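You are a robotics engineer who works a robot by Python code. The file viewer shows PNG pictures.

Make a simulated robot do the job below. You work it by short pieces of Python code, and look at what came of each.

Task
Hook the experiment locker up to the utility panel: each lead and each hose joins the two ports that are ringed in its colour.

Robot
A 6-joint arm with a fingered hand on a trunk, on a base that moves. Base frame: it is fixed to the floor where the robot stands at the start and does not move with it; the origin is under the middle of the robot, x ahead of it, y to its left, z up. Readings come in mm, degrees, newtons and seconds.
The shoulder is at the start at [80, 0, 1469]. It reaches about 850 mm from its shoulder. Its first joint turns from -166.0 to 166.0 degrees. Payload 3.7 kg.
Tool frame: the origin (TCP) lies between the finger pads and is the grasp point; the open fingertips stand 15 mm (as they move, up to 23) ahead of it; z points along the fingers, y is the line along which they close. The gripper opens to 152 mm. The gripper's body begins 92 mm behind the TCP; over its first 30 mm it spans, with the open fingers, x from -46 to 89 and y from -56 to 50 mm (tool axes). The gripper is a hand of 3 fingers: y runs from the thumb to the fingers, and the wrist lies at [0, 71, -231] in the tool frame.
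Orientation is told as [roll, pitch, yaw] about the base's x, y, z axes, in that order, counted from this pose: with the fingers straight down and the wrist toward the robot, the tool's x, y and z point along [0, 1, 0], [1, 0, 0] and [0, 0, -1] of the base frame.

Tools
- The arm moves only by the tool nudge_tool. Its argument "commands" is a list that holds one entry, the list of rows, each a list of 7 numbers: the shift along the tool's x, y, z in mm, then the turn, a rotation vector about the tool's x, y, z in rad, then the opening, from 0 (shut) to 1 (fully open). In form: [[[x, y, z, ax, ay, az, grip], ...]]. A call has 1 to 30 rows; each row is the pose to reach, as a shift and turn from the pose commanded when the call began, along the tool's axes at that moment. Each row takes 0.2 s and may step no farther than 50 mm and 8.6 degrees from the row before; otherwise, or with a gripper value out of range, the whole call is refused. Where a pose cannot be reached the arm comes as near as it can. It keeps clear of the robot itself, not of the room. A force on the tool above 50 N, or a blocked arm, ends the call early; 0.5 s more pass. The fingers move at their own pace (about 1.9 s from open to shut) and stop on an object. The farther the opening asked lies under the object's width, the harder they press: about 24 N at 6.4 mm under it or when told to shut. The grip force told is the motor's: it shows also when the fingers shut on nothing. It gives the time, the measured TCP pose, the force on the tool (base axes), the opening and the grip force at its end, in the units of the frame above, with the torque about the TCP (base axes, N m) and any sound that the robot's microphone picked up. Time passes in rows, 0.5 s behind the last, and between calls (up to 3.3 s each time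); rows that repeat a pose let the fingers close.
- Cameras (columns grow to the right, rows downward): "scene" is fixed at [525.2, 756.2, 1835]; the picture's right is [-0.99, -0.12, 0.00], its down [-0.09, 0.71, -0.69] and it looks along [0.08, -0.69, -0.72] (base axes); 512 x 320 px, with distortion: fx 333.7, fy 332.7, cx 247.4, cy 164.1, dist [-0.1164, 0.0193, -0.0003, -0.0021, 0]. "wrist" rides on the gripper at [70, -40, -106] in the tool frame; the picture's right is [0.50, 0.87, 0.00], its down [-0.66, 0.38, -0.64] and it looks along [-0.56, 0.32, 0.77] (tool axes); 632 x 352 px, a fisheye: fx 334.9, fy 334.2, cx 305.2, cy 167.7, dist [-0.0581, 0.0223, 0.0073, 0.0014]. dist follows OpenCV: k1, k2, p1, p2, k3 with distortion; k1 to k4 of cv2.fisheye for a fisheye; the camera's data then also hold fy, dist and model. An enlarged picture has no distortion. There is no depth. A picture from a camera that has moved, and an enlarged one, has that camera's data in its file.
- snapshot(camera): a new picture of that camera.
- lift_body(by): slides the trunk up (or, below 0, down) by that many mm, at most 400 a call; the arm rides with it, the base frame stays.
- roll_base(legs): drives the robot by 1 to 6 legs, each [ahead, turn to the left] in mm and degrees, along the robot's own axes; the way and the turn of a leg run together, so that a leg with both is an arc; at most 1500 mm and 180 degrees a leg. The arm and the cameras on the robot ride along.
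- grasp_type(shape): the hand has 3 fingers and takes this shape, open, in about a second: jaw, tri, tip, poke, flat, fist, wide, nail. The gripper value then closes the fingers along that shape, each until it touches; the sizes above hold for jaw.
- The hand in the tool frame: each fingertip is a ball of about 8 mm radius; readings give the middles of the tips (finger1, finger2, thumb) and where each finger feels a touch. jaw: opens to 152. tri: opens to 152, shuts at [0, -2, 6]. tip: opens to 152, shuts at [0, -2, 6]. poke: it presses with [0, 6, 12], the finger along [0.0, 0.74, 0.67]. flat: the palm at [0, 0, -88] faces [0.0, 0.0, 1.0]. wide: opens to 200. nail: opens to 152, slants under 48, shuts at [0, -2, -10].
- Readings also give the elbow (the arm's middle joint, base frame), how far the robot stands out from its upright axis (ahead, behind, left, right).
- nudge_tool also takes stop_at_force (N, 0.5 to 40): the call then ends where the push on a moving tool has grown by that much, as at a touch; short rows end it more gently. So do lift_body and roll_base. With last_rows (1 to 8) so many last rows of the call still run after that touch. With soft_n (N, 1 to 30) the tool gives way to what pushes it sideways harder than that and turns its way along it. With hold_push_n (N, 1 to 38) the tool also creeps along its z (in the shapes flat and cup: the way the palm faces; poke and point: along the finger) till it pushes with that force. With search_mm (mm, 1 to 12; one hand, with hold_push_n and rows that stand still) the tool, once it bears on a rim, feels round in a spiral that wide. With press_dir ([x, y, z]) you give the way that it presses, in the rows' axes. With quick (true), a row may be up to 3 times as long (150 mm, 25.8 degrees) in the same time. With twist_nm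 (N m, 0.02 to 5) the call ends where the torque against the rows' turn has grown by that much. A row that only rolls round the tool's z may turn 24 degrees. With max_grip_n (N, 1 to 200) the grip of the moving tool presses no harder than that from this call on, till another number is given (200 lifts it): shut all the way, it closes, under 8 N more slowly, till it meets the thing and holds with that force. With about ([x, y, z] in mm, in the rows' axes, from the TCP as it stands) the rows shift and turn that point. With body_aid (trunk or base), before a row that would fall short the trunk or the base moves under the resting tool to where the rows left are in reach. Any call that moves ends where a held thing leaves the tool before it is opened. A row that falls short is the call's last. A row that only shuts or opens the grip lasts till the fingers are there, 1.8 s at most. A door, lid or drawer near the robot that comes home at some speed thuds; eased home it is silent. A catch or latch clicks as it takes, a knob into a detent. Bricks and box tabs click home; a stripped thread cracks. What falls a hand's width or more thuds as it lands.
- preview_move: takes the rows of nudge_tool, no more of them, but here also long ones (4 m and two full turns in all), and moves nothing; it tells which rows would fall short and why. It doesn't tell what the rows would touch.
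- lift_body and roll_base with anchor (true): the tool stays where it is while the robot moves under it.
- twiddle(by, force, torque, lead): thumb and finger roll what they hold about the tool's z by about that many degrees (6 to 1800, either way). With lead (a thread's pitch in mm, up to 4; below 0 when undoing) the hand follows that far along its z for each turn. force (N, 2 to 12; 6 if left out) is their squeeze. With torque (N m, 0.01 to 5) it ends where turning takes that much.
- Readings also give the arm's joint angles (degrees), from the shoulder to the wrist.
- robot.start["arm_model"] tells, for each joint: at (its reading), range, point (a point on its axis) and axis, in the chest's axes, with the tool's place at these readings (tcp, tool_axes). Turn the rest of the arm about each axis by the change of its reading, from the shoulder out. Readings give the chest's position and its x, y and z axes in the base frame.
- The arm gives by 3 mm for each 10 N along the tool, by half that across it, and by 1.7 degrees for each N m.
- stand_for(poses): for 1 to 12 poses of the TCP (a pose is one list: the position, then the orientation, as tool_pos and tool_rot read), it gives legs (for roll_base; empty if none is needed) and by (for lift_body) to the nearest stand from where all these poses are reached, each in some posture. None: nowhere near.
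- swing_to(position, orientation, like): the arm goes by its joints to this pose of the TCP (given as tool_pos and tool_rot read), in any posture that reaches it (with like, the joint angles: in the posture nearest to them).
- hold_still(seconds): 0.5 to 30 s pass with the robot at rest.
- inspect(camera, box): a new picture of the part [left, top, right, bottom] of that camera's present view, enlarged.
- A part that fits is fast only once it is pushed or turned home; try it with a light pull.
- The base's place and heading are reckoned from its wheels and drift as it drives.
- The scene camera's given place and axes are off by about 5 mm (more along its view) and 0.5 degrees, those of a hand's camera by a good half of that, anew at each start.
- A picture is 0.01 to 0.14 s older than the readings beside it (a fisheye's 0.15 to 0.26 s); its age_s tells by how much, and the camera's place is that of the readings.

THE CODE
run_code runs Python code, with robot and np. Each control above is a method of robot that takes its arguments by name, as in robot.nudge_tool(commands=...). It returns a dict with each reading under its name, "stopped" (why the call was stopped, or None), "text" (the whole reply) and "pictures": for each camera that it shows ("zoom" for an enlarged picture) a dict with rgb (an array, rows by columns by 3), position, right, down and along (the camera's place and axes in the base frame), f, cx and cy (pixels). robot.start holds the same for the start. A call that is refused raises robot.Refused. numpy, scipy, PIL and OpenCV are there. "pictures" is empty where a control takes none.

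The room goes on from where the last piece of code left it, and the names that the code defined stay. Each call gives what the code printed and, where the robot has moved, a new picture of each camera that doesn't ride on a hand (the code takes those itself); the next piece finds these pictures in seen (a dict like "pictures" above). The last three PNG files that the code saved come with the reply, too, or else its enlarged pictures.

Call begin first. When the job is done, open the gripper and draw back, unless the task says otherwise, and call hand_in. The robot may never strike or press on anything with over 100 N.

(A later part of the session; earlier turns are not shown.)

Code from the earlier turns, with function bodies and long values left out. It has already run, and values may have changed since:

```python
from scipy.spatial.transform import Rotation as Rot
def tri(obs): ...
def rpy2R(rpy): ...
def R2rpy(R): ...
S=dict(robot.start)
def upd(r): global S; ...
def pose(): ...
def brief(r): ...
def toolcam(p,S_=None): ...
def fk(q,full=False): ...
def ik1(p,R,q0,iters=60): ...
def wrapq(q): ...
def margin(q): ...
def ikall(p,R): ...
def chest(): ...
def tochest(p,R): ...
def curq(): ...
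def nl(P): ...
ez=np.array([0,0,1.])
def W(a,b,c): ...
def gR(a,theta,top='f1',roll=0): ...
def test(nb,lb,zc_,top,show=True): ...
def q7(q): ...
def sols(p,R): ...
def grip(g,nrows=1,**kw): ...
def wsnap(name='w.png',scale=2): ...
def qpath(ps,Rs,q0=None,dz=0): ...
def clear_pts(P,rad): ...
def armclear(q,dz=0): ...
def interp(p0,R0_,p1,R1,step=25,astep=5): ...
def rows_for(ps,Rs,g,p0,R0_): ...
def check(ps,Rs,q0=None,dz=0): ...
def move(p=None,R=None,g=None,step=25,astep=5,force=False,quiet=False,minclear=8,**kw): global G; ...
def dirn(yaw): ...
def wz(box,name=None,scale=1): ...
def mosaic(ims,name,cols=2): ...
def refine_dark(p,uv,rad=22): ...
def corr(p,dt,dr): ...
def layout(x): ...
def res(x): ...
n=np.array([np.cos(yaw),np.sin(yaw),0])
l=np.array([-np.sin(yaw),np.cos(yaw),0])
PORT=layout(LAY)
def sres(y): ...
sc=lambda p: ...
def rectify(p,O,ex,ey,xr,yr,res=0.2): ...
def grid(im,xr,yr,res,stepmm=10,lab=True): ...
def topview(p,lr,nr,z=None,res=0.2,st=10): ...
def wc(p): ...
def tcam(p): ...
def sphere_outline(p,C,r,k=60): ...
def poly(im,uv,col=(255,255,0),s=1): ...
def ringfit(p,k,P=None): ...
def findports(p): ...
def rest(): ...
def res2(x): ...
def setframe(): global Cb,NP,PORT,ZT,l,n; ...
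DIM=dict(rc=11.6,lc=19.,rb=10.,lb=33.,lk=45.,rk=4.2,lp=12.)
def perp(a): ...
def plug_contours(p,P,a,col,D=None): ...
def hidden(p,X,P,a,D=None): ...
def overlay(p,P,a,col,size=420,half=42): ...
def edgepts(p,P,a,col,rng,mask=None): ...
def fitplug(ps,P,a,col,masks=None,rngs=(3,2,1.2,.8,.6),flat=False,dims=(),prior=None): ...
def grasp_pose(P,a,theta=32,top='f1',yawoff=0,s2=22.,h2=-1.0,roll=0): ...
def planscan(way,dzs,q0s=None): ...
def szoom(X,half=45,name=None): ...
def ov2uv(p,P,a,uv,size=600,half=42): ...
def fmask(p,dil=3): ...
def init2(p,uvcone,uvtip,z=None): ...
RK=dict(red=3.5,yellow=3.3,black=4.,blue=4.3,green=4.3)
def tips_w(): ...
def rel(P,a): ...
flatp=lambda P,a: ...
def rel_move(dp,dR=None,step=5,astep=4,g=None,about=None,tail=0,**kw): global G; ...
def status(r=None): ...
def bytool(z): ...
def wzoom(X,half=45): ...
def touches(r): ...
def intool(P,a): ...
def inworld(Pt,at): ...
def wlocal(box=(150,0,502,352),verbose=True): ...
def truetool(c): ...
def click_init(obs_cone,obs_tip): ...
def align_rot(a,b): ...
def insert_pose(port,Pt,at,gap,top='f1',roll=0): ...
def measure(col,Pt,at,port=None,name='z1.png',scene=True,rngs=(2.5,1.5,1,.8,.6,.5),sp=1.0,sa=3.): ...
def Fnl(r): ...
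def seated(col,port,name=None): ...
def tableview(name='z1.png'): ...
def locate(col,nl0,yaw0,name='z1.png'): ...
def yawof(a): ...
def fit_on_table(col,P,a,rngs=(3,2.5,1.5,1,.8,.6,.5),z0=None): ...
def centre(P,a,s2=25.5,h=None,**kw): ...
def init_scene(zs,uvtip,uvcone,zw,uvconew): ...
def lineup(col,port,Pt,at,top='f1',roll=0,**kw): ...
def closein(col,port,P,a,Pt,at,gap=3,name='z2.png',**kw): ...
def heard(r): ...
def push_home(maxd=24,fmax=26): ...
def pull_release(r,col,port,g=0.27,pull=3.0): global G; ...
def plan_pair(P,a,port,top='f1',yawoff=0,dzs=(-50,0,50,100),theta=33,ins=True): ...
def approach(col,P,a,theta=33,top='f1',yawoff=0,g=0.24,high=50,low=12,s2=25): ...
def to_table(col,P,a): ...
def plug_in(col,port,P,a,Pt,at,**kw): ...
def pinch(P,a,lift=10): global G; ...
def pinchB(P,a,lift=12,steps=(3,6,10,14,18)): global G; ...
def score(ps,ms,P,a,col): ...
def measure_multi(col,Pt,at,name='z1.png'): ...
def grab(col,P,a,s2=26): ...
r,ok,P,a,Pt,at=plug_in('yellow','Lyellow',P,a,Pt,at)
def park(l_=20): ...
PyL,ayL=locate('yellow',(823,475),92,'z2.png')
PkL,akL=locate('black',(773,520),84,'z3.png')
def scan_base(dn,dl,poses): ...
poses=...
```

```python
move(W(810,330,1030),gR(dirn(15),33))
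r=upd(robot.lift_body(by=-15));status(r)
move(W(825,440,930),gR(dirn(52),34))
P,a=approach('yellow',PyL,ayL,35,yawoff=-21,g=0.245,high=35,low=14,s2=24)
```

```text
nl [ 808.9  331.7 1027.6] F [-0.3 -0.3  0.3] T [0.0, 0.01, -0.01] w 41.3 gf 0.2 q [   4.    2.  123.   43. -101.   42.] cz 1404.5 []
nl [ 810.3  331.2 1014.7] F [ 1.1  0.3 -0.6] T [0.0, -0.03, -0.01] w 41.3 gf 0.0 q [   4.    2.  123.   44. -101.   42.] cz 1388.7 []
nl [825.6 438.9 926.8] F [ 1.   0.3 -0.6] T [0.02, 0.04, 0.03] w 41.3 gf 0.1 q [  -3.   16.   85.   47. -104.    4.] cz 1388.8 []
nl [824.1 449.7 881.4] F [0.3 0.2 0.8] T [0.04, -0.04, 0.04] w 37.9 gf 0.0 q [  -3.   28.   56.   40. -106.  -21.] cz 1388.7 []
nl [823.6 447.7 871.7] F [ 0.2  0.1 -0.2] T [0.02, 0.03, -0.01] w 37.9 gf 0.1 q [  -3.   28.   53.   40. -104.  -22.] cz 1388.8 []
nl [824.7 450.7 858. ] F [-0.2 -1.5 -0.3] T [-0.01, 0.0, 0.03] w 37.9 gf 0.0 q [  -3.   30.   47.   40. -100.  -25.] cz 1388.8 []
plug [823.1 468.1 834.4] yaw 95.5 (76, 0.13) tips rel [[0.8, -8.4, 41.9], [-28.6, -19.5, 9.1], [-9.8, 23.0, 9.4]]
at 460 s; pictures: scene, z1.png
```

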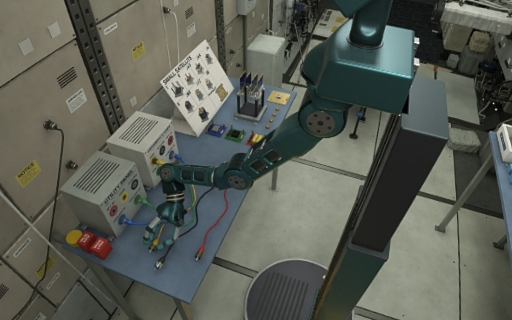

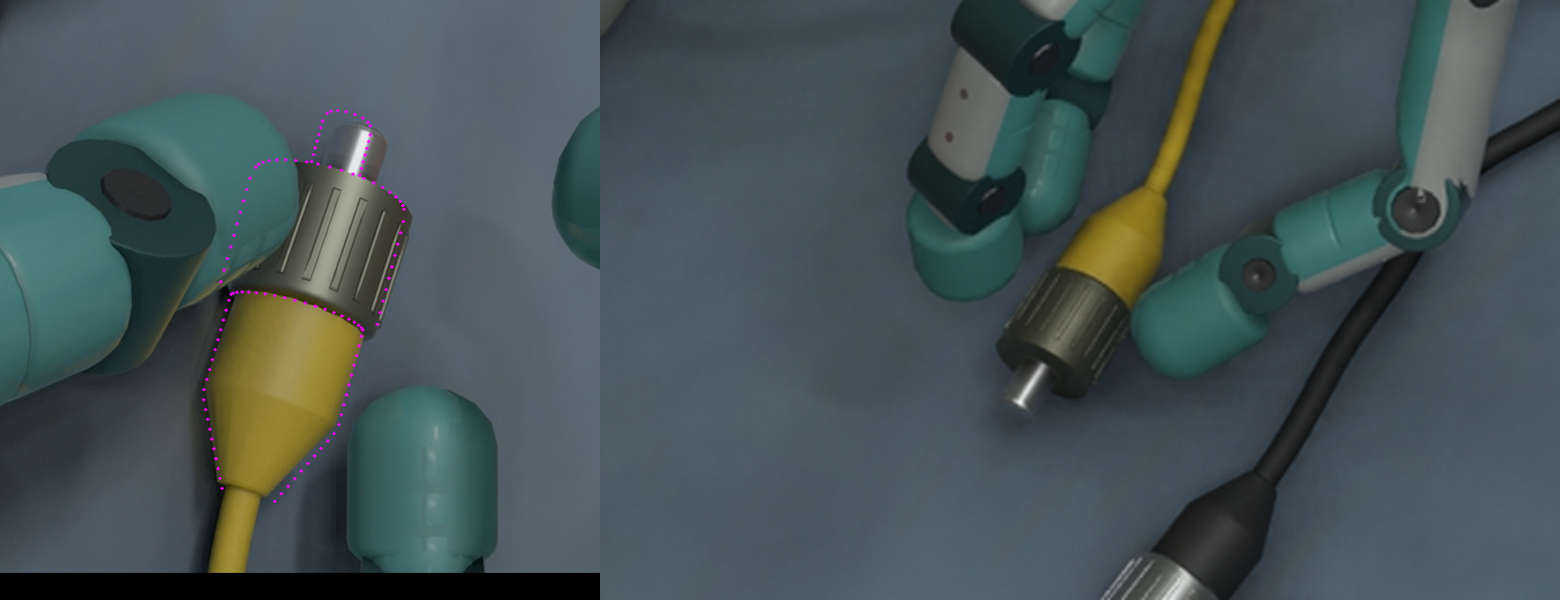

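```python
P,a=PyL-1.5*l-2*ez+1*n,ayL;print(rel(P,a))
centre(P,a,s2=25,h=8)
r=rel_move(-6.5*ez,step=1.5,stop_at_force=4)
P,a,im0=fit_on_table('yellow',P,a,z0=833)
G=0.17;r=grip(G,4,max_grip_n=200);status(r)
P,a,im1=fit_on_table('yellow',P,a,z0=833)
mid=tips_w()[1:].mean(0)
r=rel_move(22*n+20*l,-ez*np.radians(30),about=mid,step=3,astep=2,tail=1,stop_at_force=6)
mid2=tips_w()[1:].mean(0);a=dirn(60);P=mid2+24*a
P,a,im2=fit_on_table('yellow',P,a,z0=833,rngs=(4,3,2.5,1.5,1,.8,.6))
zs=szoom(P-15*a,80,'z2.png')
mosaic([im0,im1,im2],'z1.png',3)
```

```text
[[ -0.3  -7.3  42.4]
 [-28.8 -20.5   9.6]
 [-13.3  23.3  10. ]]
nl [826.7 447.1 857.2] F [1.3 1.1 0.4] T [0.0, 0.0, 0.02] w 37.9 gf 0.0 q [  -2.   31.   46.   39. -100.  -26.] cz 1388.8 []
nl [826.8 446.8 849.2] F [-0.2  0.8  2. ] T [-0.09, -0.04, 0.02] w 37.4 gf 0.0 q [ -2.  32.  42.  39. -98. -28.] cz 1388.8 []
plug [826.5 468.7 830.2] yaw 90.8 (97, 0.04) tips rel [[-2.9, -7.0, 37.2], [-32.8, -21.8, 3.2], [-16.2, 23.4, 4.7]]
nl [826.4 446.4 848.9] Fm [0.4 0.1 1.1] T [-0.01, 0.01, -0.01] w 25.8 gf 0.0 q [ -2.  32.  43.  39. -98. -27.] cz 1388.8 []
plug [826.2 470.8 831.5] yaw 88.6 (84, 0.06) tips rel [[-8.4, -5.8, 31.5], [-31.6, -19.2, 3.4], [-20.3, 17.6, 5.0]]
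nl [850.4 467.4 852.2] F [ 0.1 -0.1  0.4] T [-0.02, 0.03, -0.02] w 24.7 gf 0.0 q [ -9.  17.  68.  46. -80.   6.] cz 1388.8 []
plug [859.6 486.6 833. ] yaw 62.6 (26, 0.18) tips rel [[-5.7, -7.2, 33.2], [-30.2, -18.2, 6.1], [-15.5, 16.1, 7.6]]
at 467 s; pictures: scene, z2.png, z1.png
```

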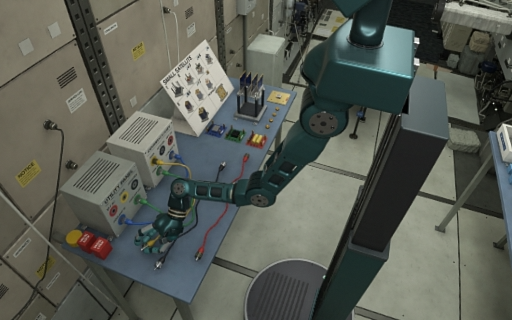

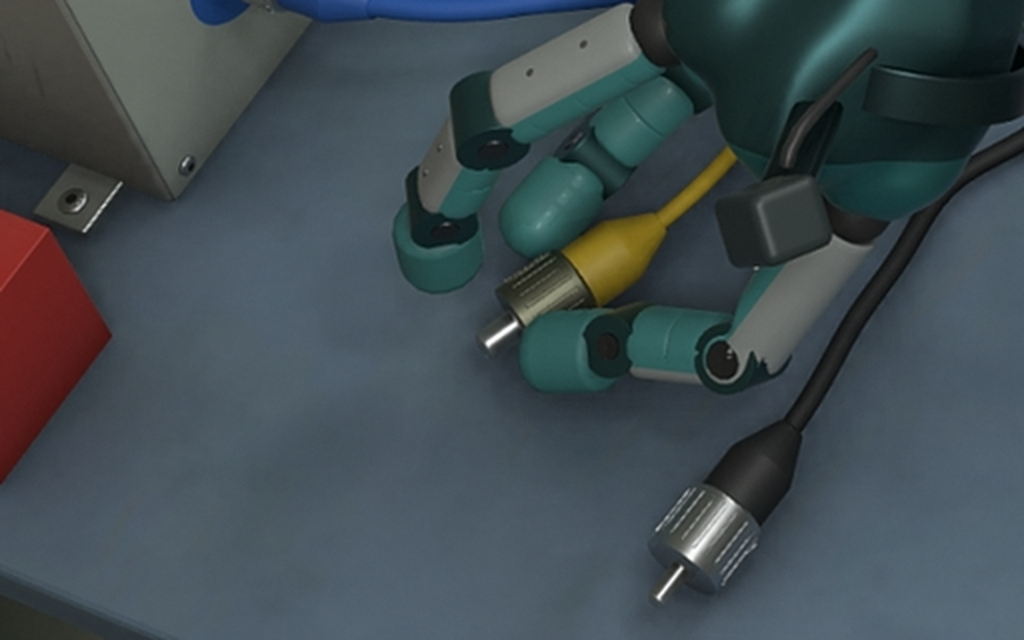

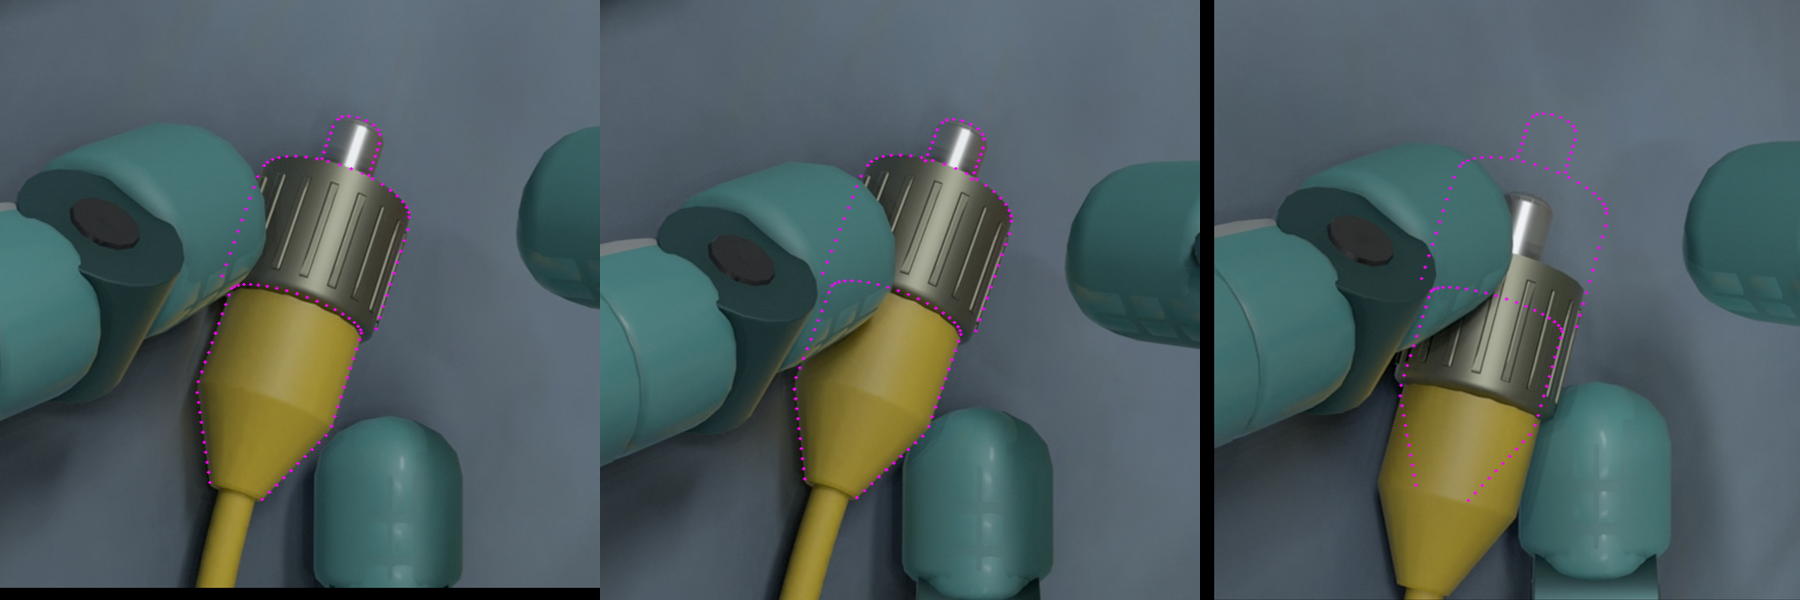

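```python
G=0.24;r=grip(G,2);rel_move(18*ez,step=5,tail=1)
Ps,as_=locate('yellow',(852,474),66,'z2.png')
P,a=approach('yellow',Ps,as_,35,yawoff=-3,g=0.22,high=22,low=12,s2=25)
```

```text
nl [847.8 465.3 868. ] F [-0.1 -0.4  0.7] T [0.01, -0.04, -0.01] w 34.8 gf 0.1 q [ -9.  16.  73.  45. -84.   9.] cz 1388.8 []
yellow [846.6 477.5 835.8] yaw 74.0 (87, 0.16)
nl [840.6 454.4 868.6] F [ 0.  -0.9  0.4] T [0.0, 0.01, 0.01] w 32.0 gf 0.0 q [ -3.  34.  41.  39. -99. -27.] cz 1388.8 []
nl [840.6 455.7 870.2] F [-0.1  0.6 -0.3] T [-0.04, 0.02, 0.05] w 32.0 gf 0.1 q [  -4.   35.   42.   39. -100.  -26.] cz 1388.8 []
nl [840.4 454.8 856.4] F [0.6 1.1 1. ] T [-0.05, -0.01, 0.05] w 33.1 gf 0.1 q [ -3.  37.  35.  38. -96. -29.] cz 1388.8 []
plug [846.3 473.6 834.4] yaw 77.2 (71, 0.13) tips rel [[0.3, -0.5, 40.1], [-23.8, -18.6, 8.9], [-20.1, 22.9, 8.3]]
at 473 s; pictures: scene, z2.png, z1.png
```

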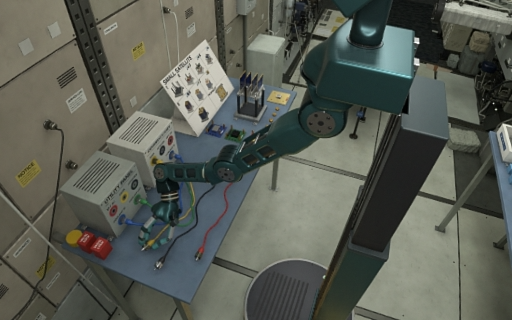

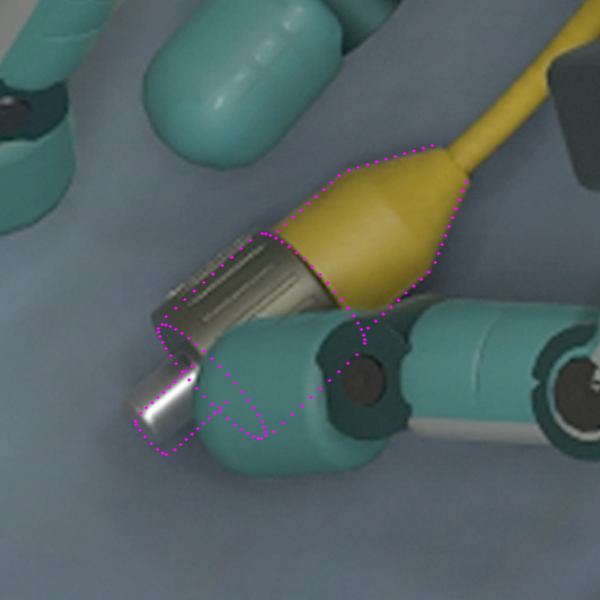

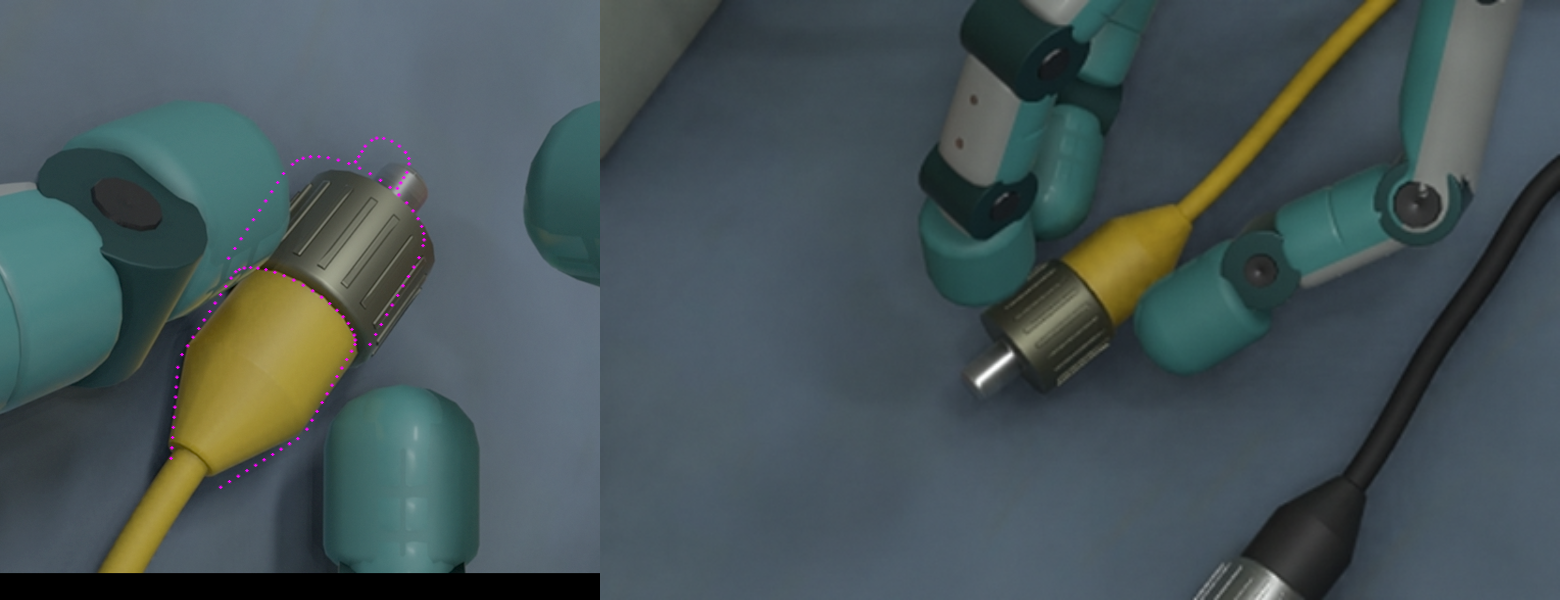

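```python
def fit_on_table(col,P,a,rngs=(3,2,1.2,.7,.5),z0=None,multi=True):
    DIM['rk']=RK[col];z0=831.8
    zw=wzoom(P-15*a,40);m=fmask(zw);C=P-22*a;out=[]
    starts=[(dy,dz) for dy in(-8,0,8) for dz in(-2,1.5)] if multi else [(0,0)]
    for dy,dz in starts:
        a0=Rot.from_rotvec(ez*np.radians(dy)).apply(a);d=C-zw['position'];C0=zw['position']+d*(z0+dz-zw['position'][2])/d[2];P0=C0+22*a0
        P1,a1,e=fitplug([zw],P0,a0,col,[m],rngs=rngs,prior=lambda P,a:[a[2]*30]*5+[(P[2]-z0)*.08]*12+list((P-P0)*.04)+list((a-a0)*1.5))
        (g,t),=score([zw],[m],P1,a1,col);out.append((g-.4*t,P1,a1,(int(g),int(t))))
    _,P,a,e=max(out,key=lambda o:o[0]);a=a.copy();a[2]=0;a/=np.linalg.norm(a)
    print('plug',nl(P),'yaw',yawof(a),e,'tips rel',rel(P,a).round(1).tolist())
    return P,a,overlay(zw,P,a,col,600)
P,a,im=fit_on_table('yellow',P,dirn(70))
t,R=pose();hy=yawof(R[:,2]);print(hy)
rel_move(0*n,ez*np.radians(yawof(a)-6-hy),about=tips_w()[1:].mean(0),astep=2,tail=1)
P,a,im2=fit_on_table('yellow',P,a)
mosaic([im,im2],'z2.png')
```

```text
plug [850.  472.3 834.4] yaw 68.4 (70, 103) tips rel [[0.2, 3.4, 40.0], [-20.9, -18.1, 8.8], [-23.5, 23.6, 8.3]]
71.1
nl [840.9 454.5 856.7] F [0.9 1.1 0. ] T [-0.05, -0.01, 0.02] w 33.2 gf 0.1 q [ -4.  29.  50.  42. -96. -18.] cz 1388.8 []
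plug [850.5 474.1 832. ] yaw 70.2 (70, 98) tips rel [[-1.8, -0.1, 42.8], [-26.6, -18.9, 11.0], [-21.4, 24.1, 11.0]]
at 475 s; pictures: scene, z2.png
```

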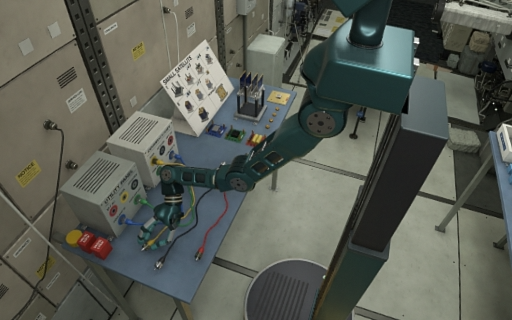

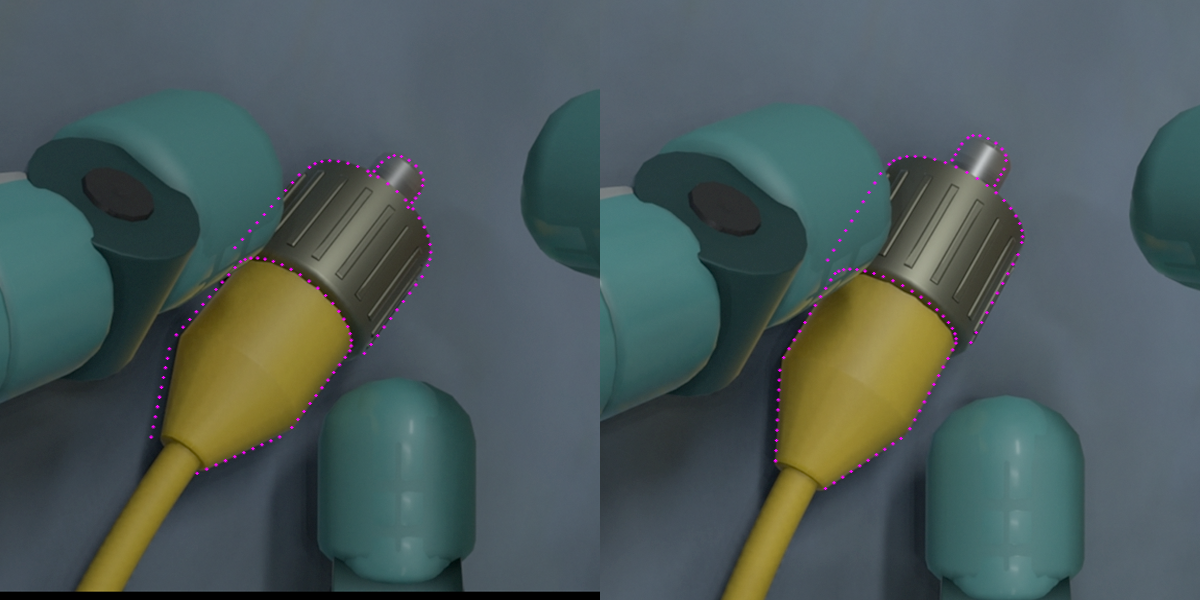

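```python
P,a=grab('yellow',P,a)
```

```text
nl [843.2 453.1 850.6] F [0.5 1.3 1.4] T [-0.09, -0.01, 0.05] w 32.9 gf 0.2 q [ -4.  30.  46.  42. -94. -20.] cz 1388.8 []
plug [851.6 474.9 833.2] yaw 70.2 (73, 98) tips rel [[-3.3, -1.9, 35.5], [-27.9, -20.4, 4.0], [-23.1, 22.1, 3.7]]
nl [841.5 451.7 849.6] Fm [0.4 0.4 1.5] T [-0.08, -0.01, 0.06] w 26.6 gf 0.1 q [ -3.  30.  46.  42. -94. -20.] cz 1388.8 []
nl [843.  452.8 843.9] Fm [0.8 0.6 1.9] T [-0.13, -0.02, 0.04] w 27.2 gf 0.0 q [ -4.  30.  44.  42. -93. -21.] cz 1388.8 []
nl [841.1 452.1 843.6] Fm [0.4 0.7 1.7] T [-0.15, -0.02, 0.05] w 26.5 gf 0.0 q [ -4.  30.  44.  42. -93. -21.] cz 1388.8 []
nl [842.3 452.2 842.2] Fm [1.  0.8 2.1] T [-0.15, -0.06, 0.08] w 28.5 gf 0.0 q [ -4.  31.  43.  42. -92. -22.] cz 1388.8 []
nl [842.2 451.9 841.7] Fm [0.3 0.9 5.7] T [-0.06, 0.04, 0.11] w 28.3 gf 0.0 q [ -3.  31.  42.  42. -92. -22.] cz 1388.7 ['touch: [-, -, [-5.0, -22.3, 14.7]]']
plug [849.8 473.4 832.2] yaw 70.5 (58, 88) tips rel [[-6.2, -2.6, 23.2], [-27.6, -18.6, -4.0], [-21.0, 18.1, -2.3]]
nl [842.  451.3 841. ] Fm [0.3 0.8 4.8] T [-0.11, -0.07, 0.11] w 23.4 gf 2.5 q [ -3.  31.  42.  42. -92. -22.] cz 1388.6 ['touch: [[5.2, 2.3, 8.7], [-14.8, 5.7, 4.4], [-1.9, -13.7, 7.0]]']
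[[10.0, 6.8, 3.3], [-17.4, 10.1, 5.1], [0.0, -19.3, 5.7]]
nl [843.3 451.9 851.9] Fm [-0.5 -0.2  0.2] T [-0.05, 0.0, -0.04] w 22.2 gf 0.2 q [ -3.  30.  47.  42. -94. -20.] cz 1389.7 ['touch: [-, [-14.9, 5.8, 5.4], [-2.1, -13.1, 5.4]]']
[[15.2, 9.3, 5.8], [-18.8, 11.0, 5.6], [0.0, -19.3, 5.7]]
nl [843.5 451.9 851.9] Fm [-0.6 -0.2 -0.1] T [-0.01, 0.0, -0.01] w 22.3 gf 2.7 q [ -3.  30.  47.  42. -94. -20.] cz 1389.7 ['touch: [-, [-14.4, 5.9, 5.1], [-2.1, -12.7, 6.3]]']
[[12.9, 6.9, 3.9], [-18.7, 10.5, 6.1], [0.0, -19.3, 5.7]]
nl [843.4 451.9 851.9] Fm [-0.6 -0.3 -0. ] T [-0.01, 0.02, -0.08] w 22.3 gf 2.7 q [ -3.  30.  47.  42. -94. -20.] cz 1389.7 ['touch: [-, [-13.8, 5.5, 5.1], [-2.4, -13.6, 5.2]]']
[[12.9, 6.9, 3.9], [-18.7, 10.5, 6.1], [0.0, -19.3, 5.7]]
nl [843.4 451.9 851.9] Fm [-0.8 -0.2  0.1] T [0.0, 0.01, -0.06] w 20.1 gf 7.0 q [ -3.  30.  47.  42. -94. -20.] cz 1389.7 ['touch: [[4.4, 2.2, 8.4], [-13.5, 6.0, 4.9], [-1.5, -12.7, 6.0]]']
[[9.1, 5.1, 3.2], [-18.0, 10.4, 6.0], [-0.5, -18.1, 5.9]]
nl [843.4 451.9 851.9] Fm [-0.4 -0.2  0.2] T [-0.04, -0.03, -0.04] w 18.6 gf 9.6 q [ -3.  30.  47.  42. -94. -20.] cz 1389.7 ['touch: [[3.6, 3.3, 7.5], [-14.0, 5.9, 4.4], [-2.2, -13.2, 5.9]]']
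[[8.1, 5.1, 3.6], [-18.0, 10.4, 6.0], [-0.5, -18.1, 5.9]]
nl [843.4 451.9 851.9] Fm [-0.8 -0.5 -0.2] T [0.01, -0.01, -0.01] w 18.7 gf 12.5 q [ -3.  30.  47.  42. -94. -20.] cz 1389.7 ['touch: [[2.7, 3.1, 6.2], [-13.4, 5.5, 5.1], [-3.6, -13.0, 8.1]]']
[[6.8, 4.3, 3.0], [-17.0, 9.4, 5.7], [-0.5, -18.1, 5.9]]
at 491 s; pictures: scene, z1.png
```

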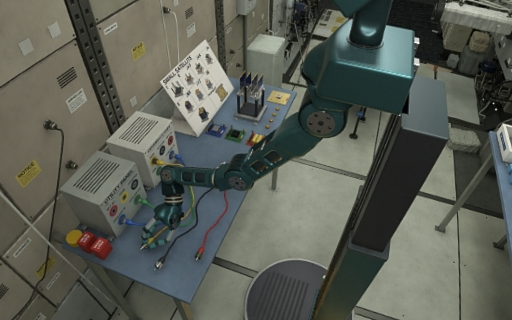

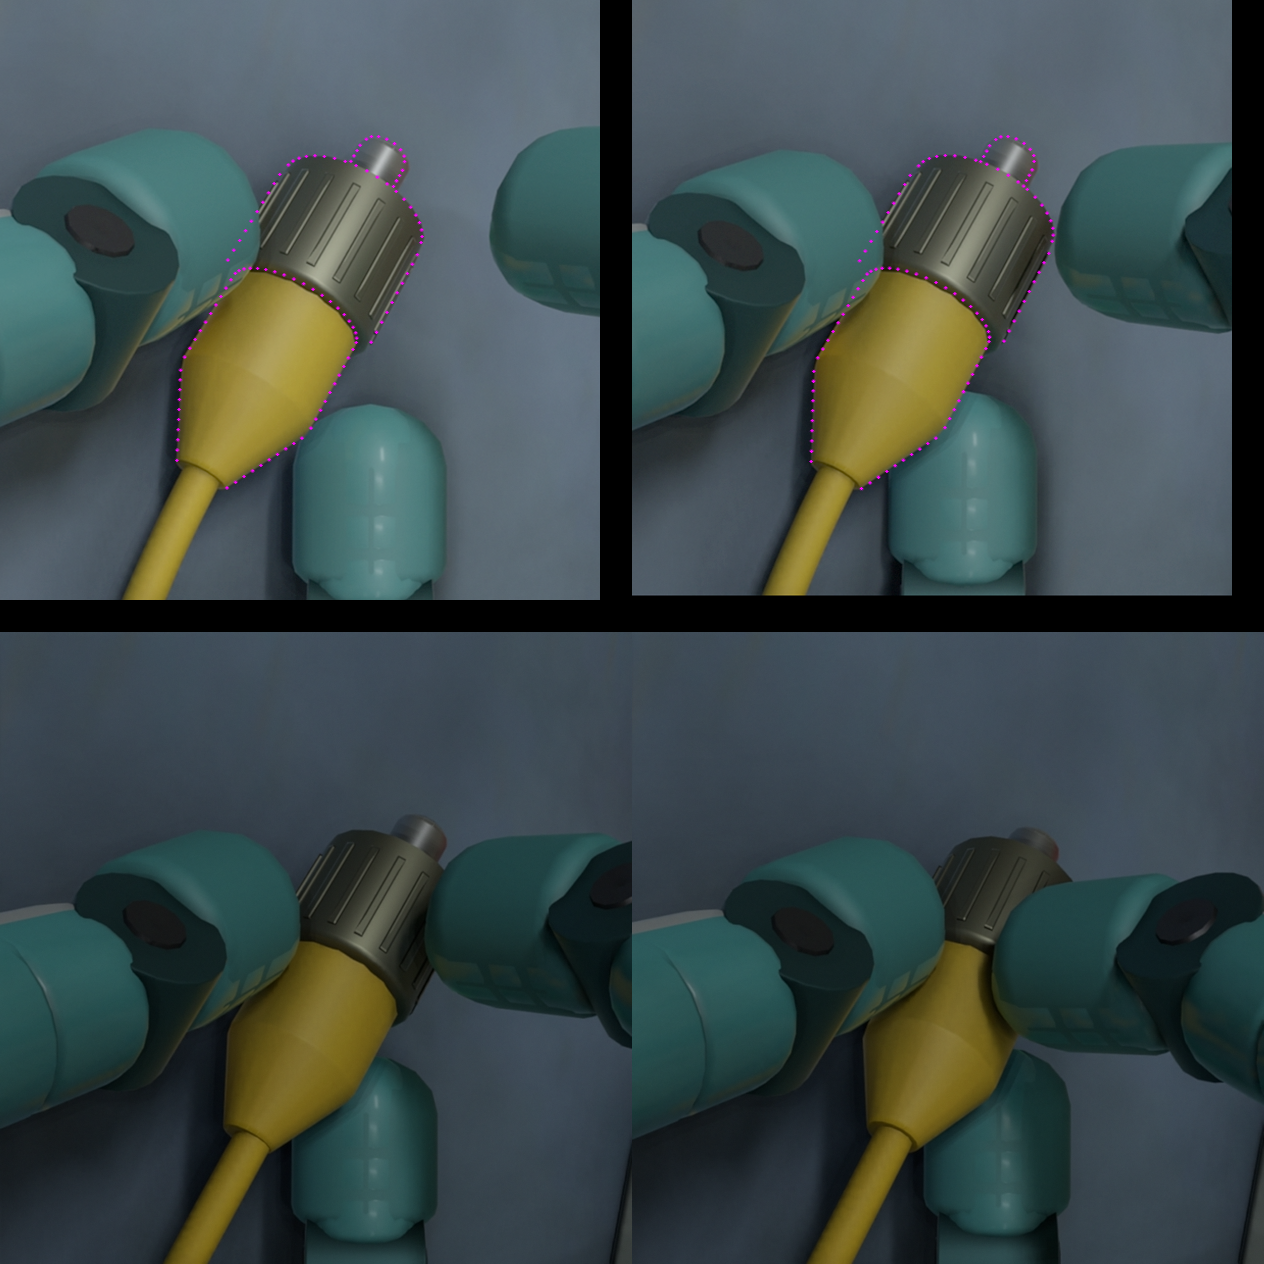

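```python
t,R=pose()
r=move(t+40*ez-5*n,gR(dirn(52),32),step=8,stop_at_force=5)
r=move(W(855,410,945),gR(dirn(38),26),step=10,stop_at_force=5)
r=grip(0.0,4,max_grip_n=18);status(r);rest()
P,a,Pt,at=measure_multi('yellow',Pt,at)
```

```text
nl [838.  450.9 891.4] F [0.7 0.1 0.6] T [0.05, -0.01, 0.0] w 18.6 gf 12.9 q [ -4.  18.  73.  48. -95.  -3.] cz 1389.7 ['touch: [[2.1, 3.2, 7.1], [-13.7, 6.1, 4.8], [-2.8, -12.7, 6.4]]']
nl [854.5 410.2 945.1] F [ 0.6 -0.2  0.5] T [-0.01, 0.01, -0.01] w 18.0 gf 12.8 q [  0.  12.  90.  51. -93.   8.] cz 1389.7 ['touch: [[1.4, 2.9, 7.0], [-14.6, 6.1, 5.2], [-2.9, -13.3, 6.3]]']
nl [854.8 410.4 945.1] Fm [-0.1  0.1 -0.4] T [0.01, -0.01, -0.03] w 18.0 gf 12.4 q [  0.  12.  90.  51. -93.   8.] cz 1389.7 ['touch: [[1.4, 2.4, 6.8], [-13.8, 6.1, 5.7], [-3.1, -13.0, 6.9]]']
ports ['Ured', 'Ublack'] shift [-0.1  0.3 -0.1] [0.04, -0.02, 0.0] res 0.01
44 [(np.int64(48), np.int64(59)), (np.int64(49), np.int64(73))] [ 1.2  1.9 28.9] [43.1 19.7 88.1]
40 [(np.int64(46), np.int64(59)), (np.int64(47), np.int64(74))] [ 1.2  2.  28.9] [43.5 19.8 87.8]
38 [(np.int64(46), np.int64(59)), (np.int64(45), np.int64(73))] [ 1.2  2.  28.8] [42.6 20.2 88.2]
36 [(np.int64(39), np.int64(57)), (np.int64(49), np.int64(73))] [ 1.2  1.9 28.8] [41.4 20.2 88.8]
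at 498 s; pictures: scene, z1.png
```

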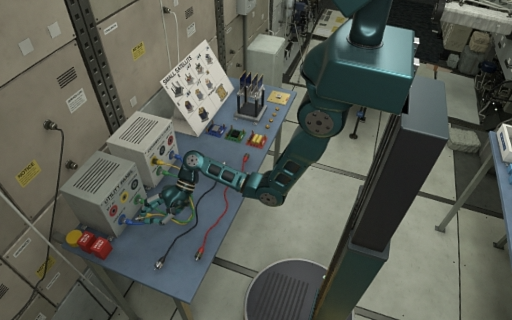

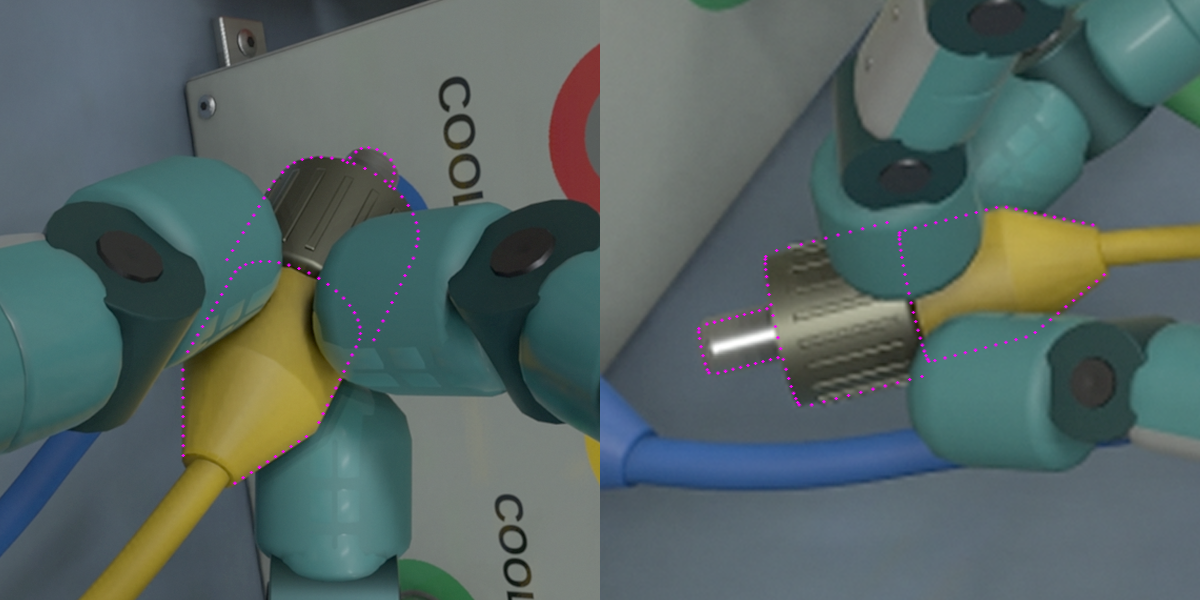

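```python
P,a,Pt,at=lineup('yellow','Uyellow',Pt,at)
P,a,Pt,at=closein('yellow','Uyellow',P,a,Pt,at)
```

```text
nl [893.  378.9 963.7] F [-0.7  0.   0. ] T [0.01, 0.0, -0.01] w 17.3 gf 17.7 q [-13.   7. 101.  26. -65.  55.] cz 1389.7 ['touch: [[1.0, 1.7, 7.4], [-13.4, 6.5, 6.5], [-2.9, -11.7, 5.9]]']
nl [918.7 376.7 955.1] F [ 0.1 -0.1 -0.5] T [0.01, -0.02, 0.02] w 17.3 gf 12.5 q [-12.  11.  94.  27. -63.  53.] cz 1389.7 ['touch: [[0.1, 1.4, 4.8], [-13.9, 5.5, 5.3], [-2.8, -11.8, 6.0]]']
ports ['Ured', 'Uyellow', 'Ublue'] shift [ 0.3  0.4 -0.3] [-0.02, -0.02, 0.06] res 0.07
plug [944.1 375.4 942.9] [99.9 -1.4 -3. ] (104, 0.04) in hand [ 0.9  1.3 28.3] [40.3 19.6 89.4]
tip-port [-11.3  -0.6  -0.2] face-port [-22.1  -0.5   0.1]
nl [925.  377.3 954.2] Fm [-0.5  0.1 -0.6] T [-0.03, -0.01, -0.03] w 16.9 gf 12.7 q [-12.  11.  92.  29. -61.  49.] cz 1389.7 ['touch: [[-0.5, 1.0, 5.4], [-14.1, 6.3, 5.4], [-2.4, -12.2, 7.6]]']
ports ['Ured', 'Uyellow', 'Ublack', 'Ublue'] shift [ 0.   0.6 -0.6] [-0.02, 0.03, 0.0] res 0.05
plug [951.  376.2 942.5] [100.   -0.1   0.1] (110, 0.04) in hand [ 0.9  1.6 28.3] [39.9 20.2 89.4]
tip-port [-4.4  0.3 -0.3] face-port [-15.2   0.4  -0.4]
at 503 s; pictures: scene, z1.png, z2.png
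```

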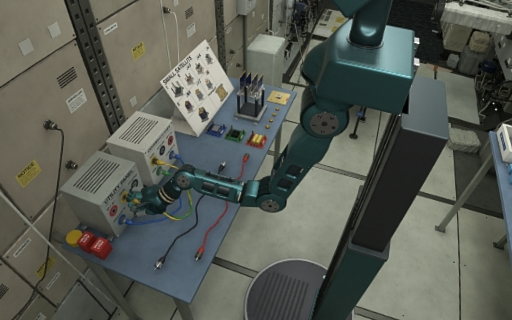

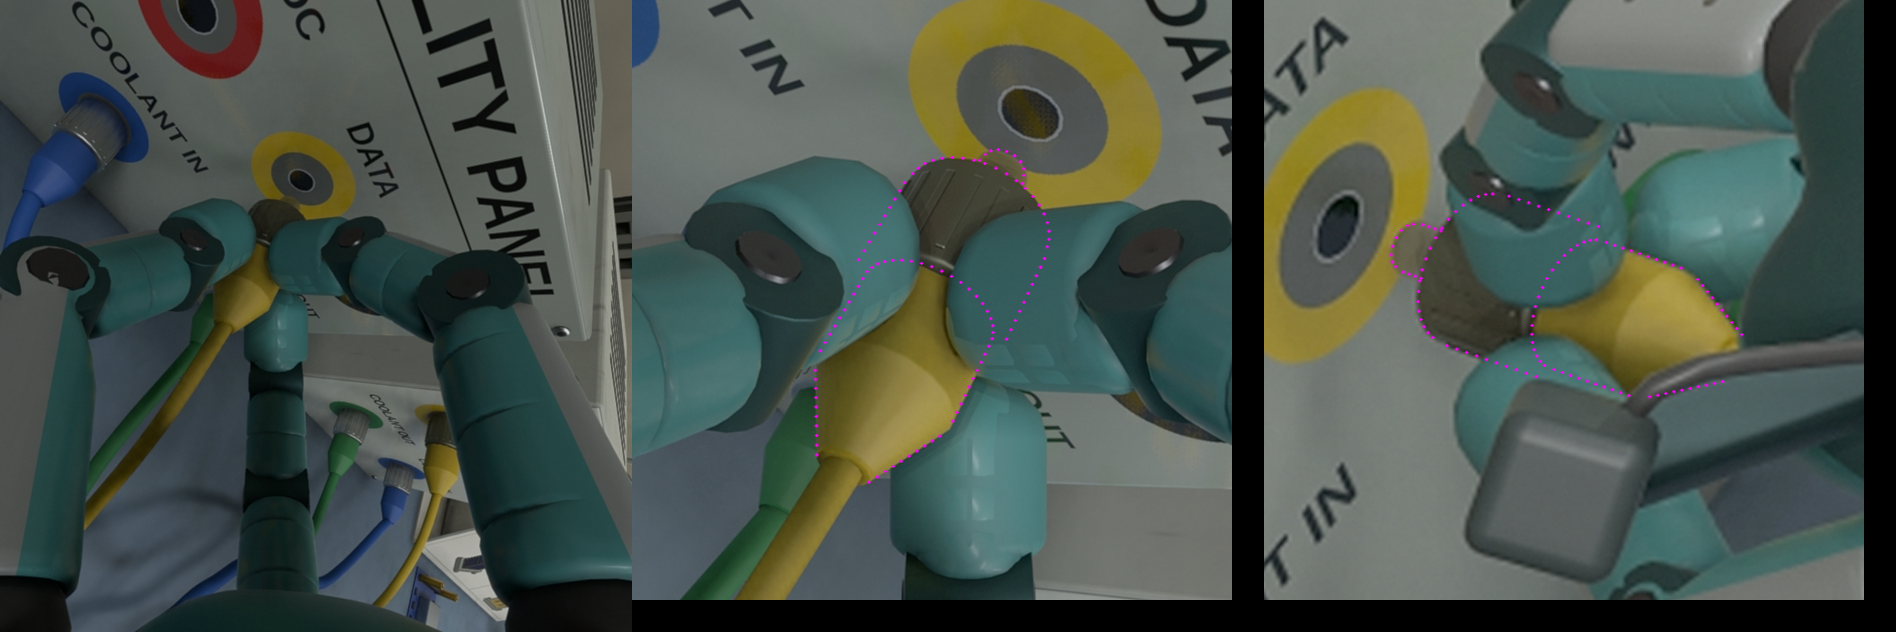

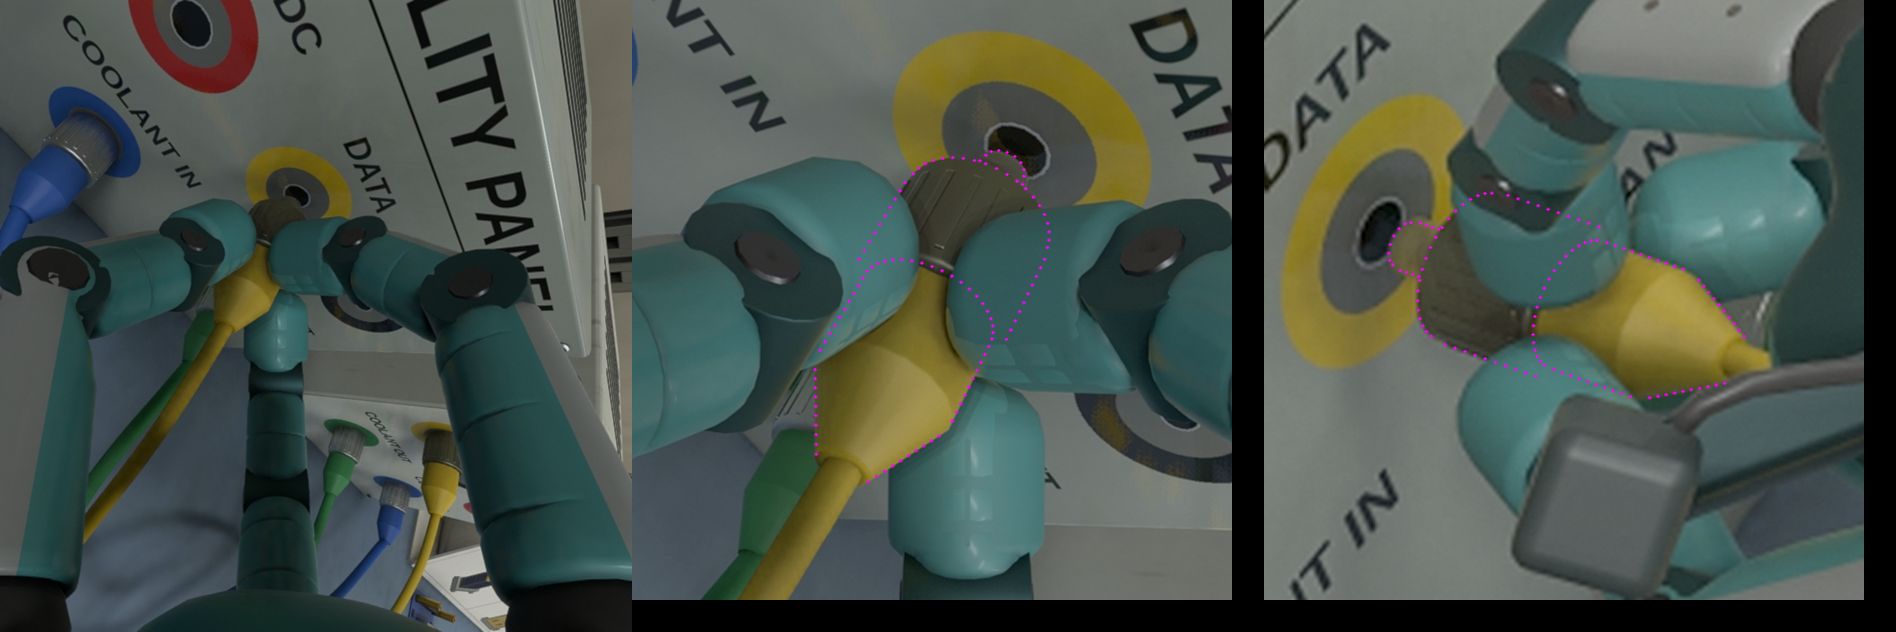

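```python
r,ok,P,a,Pt,at=plug_in('yellow','Uyellow',P,a,Pt,at)
if ok: pull_release(r,'yellow','Uyellow')
else: mosaic([seated('yellow','Uyellow')],'z2.png',1)
```

```text
nl [924.8 377.  954.3] F [-0.6 -0.7 -0.7] T [0.01, -0.02, 0.03] w 17.4 gf 12.6 q [-12.  12.  92.  29. -61.  49.] cz 1389.7 ['touch: [[0.0, 1.0, 5.0], [-14.6, 6.2, 6.1], [-3.4, -12.7, 7.6]]']
nl [932.5 377.1 955.6] F [-1.6  0.2 -0.4] T [-0.02, 0.02, -0.01] w 18.0 gf 18.0 q [-11.  13.  91.  29. -61.  49.] cz 1389.6 ['touch: [[1.4, 3.9, 8.9], [-13.7, 5.9, 4.4], [-2.9, -12.9, 5.4]]', "stopped in row 10: the force on the tool changed by as much as was asked; the commanded pose now lies on the row's line, as far along as the tool got"]
nl [932.6 377.2 955.9] Fm [-2.  -0.2 -0.6] T [-0.01, 0.01, -0.01] w 17.9 gf 17.9 q [-11.  13.  91.  29. -61.  49.] cz 1389.7 ['touch: [[1.2, 2.4, 8.7], [-14.2, 5.8, 5.1], [-2.9, -11.9, 4.9]]']
ports ['Ured', 'Uyellow', 'Ublack', 'Ublue'] shift [-0.4  1.   0.2] [-0.03, 0.03, 0.02] res 0.06
plug [957.6 376.5 944.2] [99.9 -0.6 -3.3] (94, 0.07) in hand [ 0.1  1.1 28.1] [37.  19.1 90.9]
tip-port [2.2 0.6 1. ] face-port [-8.6  0.7  1.4]
nl [932.3 377.6 956.2] Fm [-4.8  0.2  0.5] T [0.01, 0.01, 0.0] w 17.9 gf 18.2 q [-11.  13.  90.  29. -61.  49.] cz 1388.8 ['touch: [[0.7, 3.6, 9.4], [-13.6, 5.8, 4.9], [-3.3, -12.1, 6.1]]']
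nl [935.4 377.2 955. ] Fm [-7.7  0.   0.6] T [0.02, 0.04, 0.01] w 17.9 gf 18.0 q [-11.  13.  90.  29. -61.  49.] cz 1390.4 ['touch: [[1.1, 3.3, 9.1], [-14.3, 5.6, 4.9], [-2.9, -11.5, 6.2]]']
nl [936.4 378.5 956.6] Fm [-10.8   0.1   1.1] T [-0.01, 0.1, -0.02] w 17.8 gf 18.1 q [-11.  14.  89.  29. -61.  48.] cz 1389.2 ['touch: [[1.3, 2.3, 8.0], [-14.0, 6.6, 4.5], [-2.7, -12.5, 6.2]]']
nl [936.2 377.8 956.5] Fm [-13.7  -0.4   2. ] T [0.03, 0.1, -0.06] w 17.9 gf 18.3 q [-11.  14.  89.  29. -61.  49.] cz 1388.9 ['touch: [[0.8, 3.0, 9.3], [-14.1, 5.9, 4.8], [-2.7, -11.8, 6.7]]']
nl [937.4 377.6 956.1] Fm [-16.6  -0.8   1.6] T [0.05, 0.11, -0.03] w 18.9 gf 18.4 q [-11.  14.  88.  29. -61.  49.] cz 1388.8 ['touch: [[0.7, 3.5, 8.4], [-14.3, 6.7, 5.3], [-2.5, -12.5, 6.1]]']
nl [940.8 378.8 955.1] Fm [-16.9  -0.6   0.8] T [0.03, 0.11, -0.06] w 19.1 gf 18.2 q [-11.  15.  88.  29. -61.  48.] cz 1388.9 ['touch: [[1.3, 2.5, 8.4], [-13.5, 6.2, 4.7], [-2.8, -11.7, 5.7]]', 'heard: snap']
nl [940.3 378.6 955. ] Fm [-6.8  0.5 -1. ] T [0.02, 0.03, -0.03] w 18.8 gf 17.3 q [-11.  14.  88.  29. -61.  48.] cz 1388.3 ['touch: [[1.0, 2.9, 8.1], [-13.9, 6.0, 5.3], [-3.6, -12.5, 5.8]]']
nl [940.2 377.  954.9] Fm [ 2.9 -0.4 -1.7] T [0.01, -0.03, 0.0] w 18.5 gf 17.8 q [-11.  14.  89.  29. -60.  48.] cz 1388.8 ['touch: [[0.0, 1.8, 7.0], [-13.6, 6.0, 4.9], [-3.1, -11.4, 5.9]]']
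nl [940.  376.9 954.9] Fm [ 4.9 -0.1 -1. ] T [0.03, -0.09, 0.03] w 18.4 gf 17.9 q [-11.  14.  89.  29. -60.  48.] cz 1388.8 ['touch: [[0.5, 1.7, 6.9], [-14.2, 5.2, 4.9], [-2.9, -12.5, 6.6]]']
Uyellow face-port [ 0.9  0.3 -0. ] [100.    2.7  -0.4] (56, 0.09)
nl [939.3 377.6 959.4] Fm [ 0.3  0.2 -1.2] T [-0.02, 0.0, 0.01] w 41.1 gf 0.0 q [-11.  14.  90.  29. -61.  48.] cz 1389.1 []
nl [925.9 377.3 958.8] F [-0.7 -0.2 -1. ] T [-0.02, -0.01, 0.0] w 41.1 gf 0.0 q [-12.  11.  93.  28. -61.  49.] cz 1389.1 []
nl [904.1 377.1 982.1] F [-1.  -0.2  0.3] T [-0.04, 0.01, 0.0] w 41.1 gf 0.0 q [-12.   9. 102.  27. -67.  53.] cz 1389.1 []
Uyellow face-port [ 1.7  0.3 -0. ] [99.5  5.5  8.6] (93, 0.12)
at 527 s; pictures: scene, z1.png, z2.png
```

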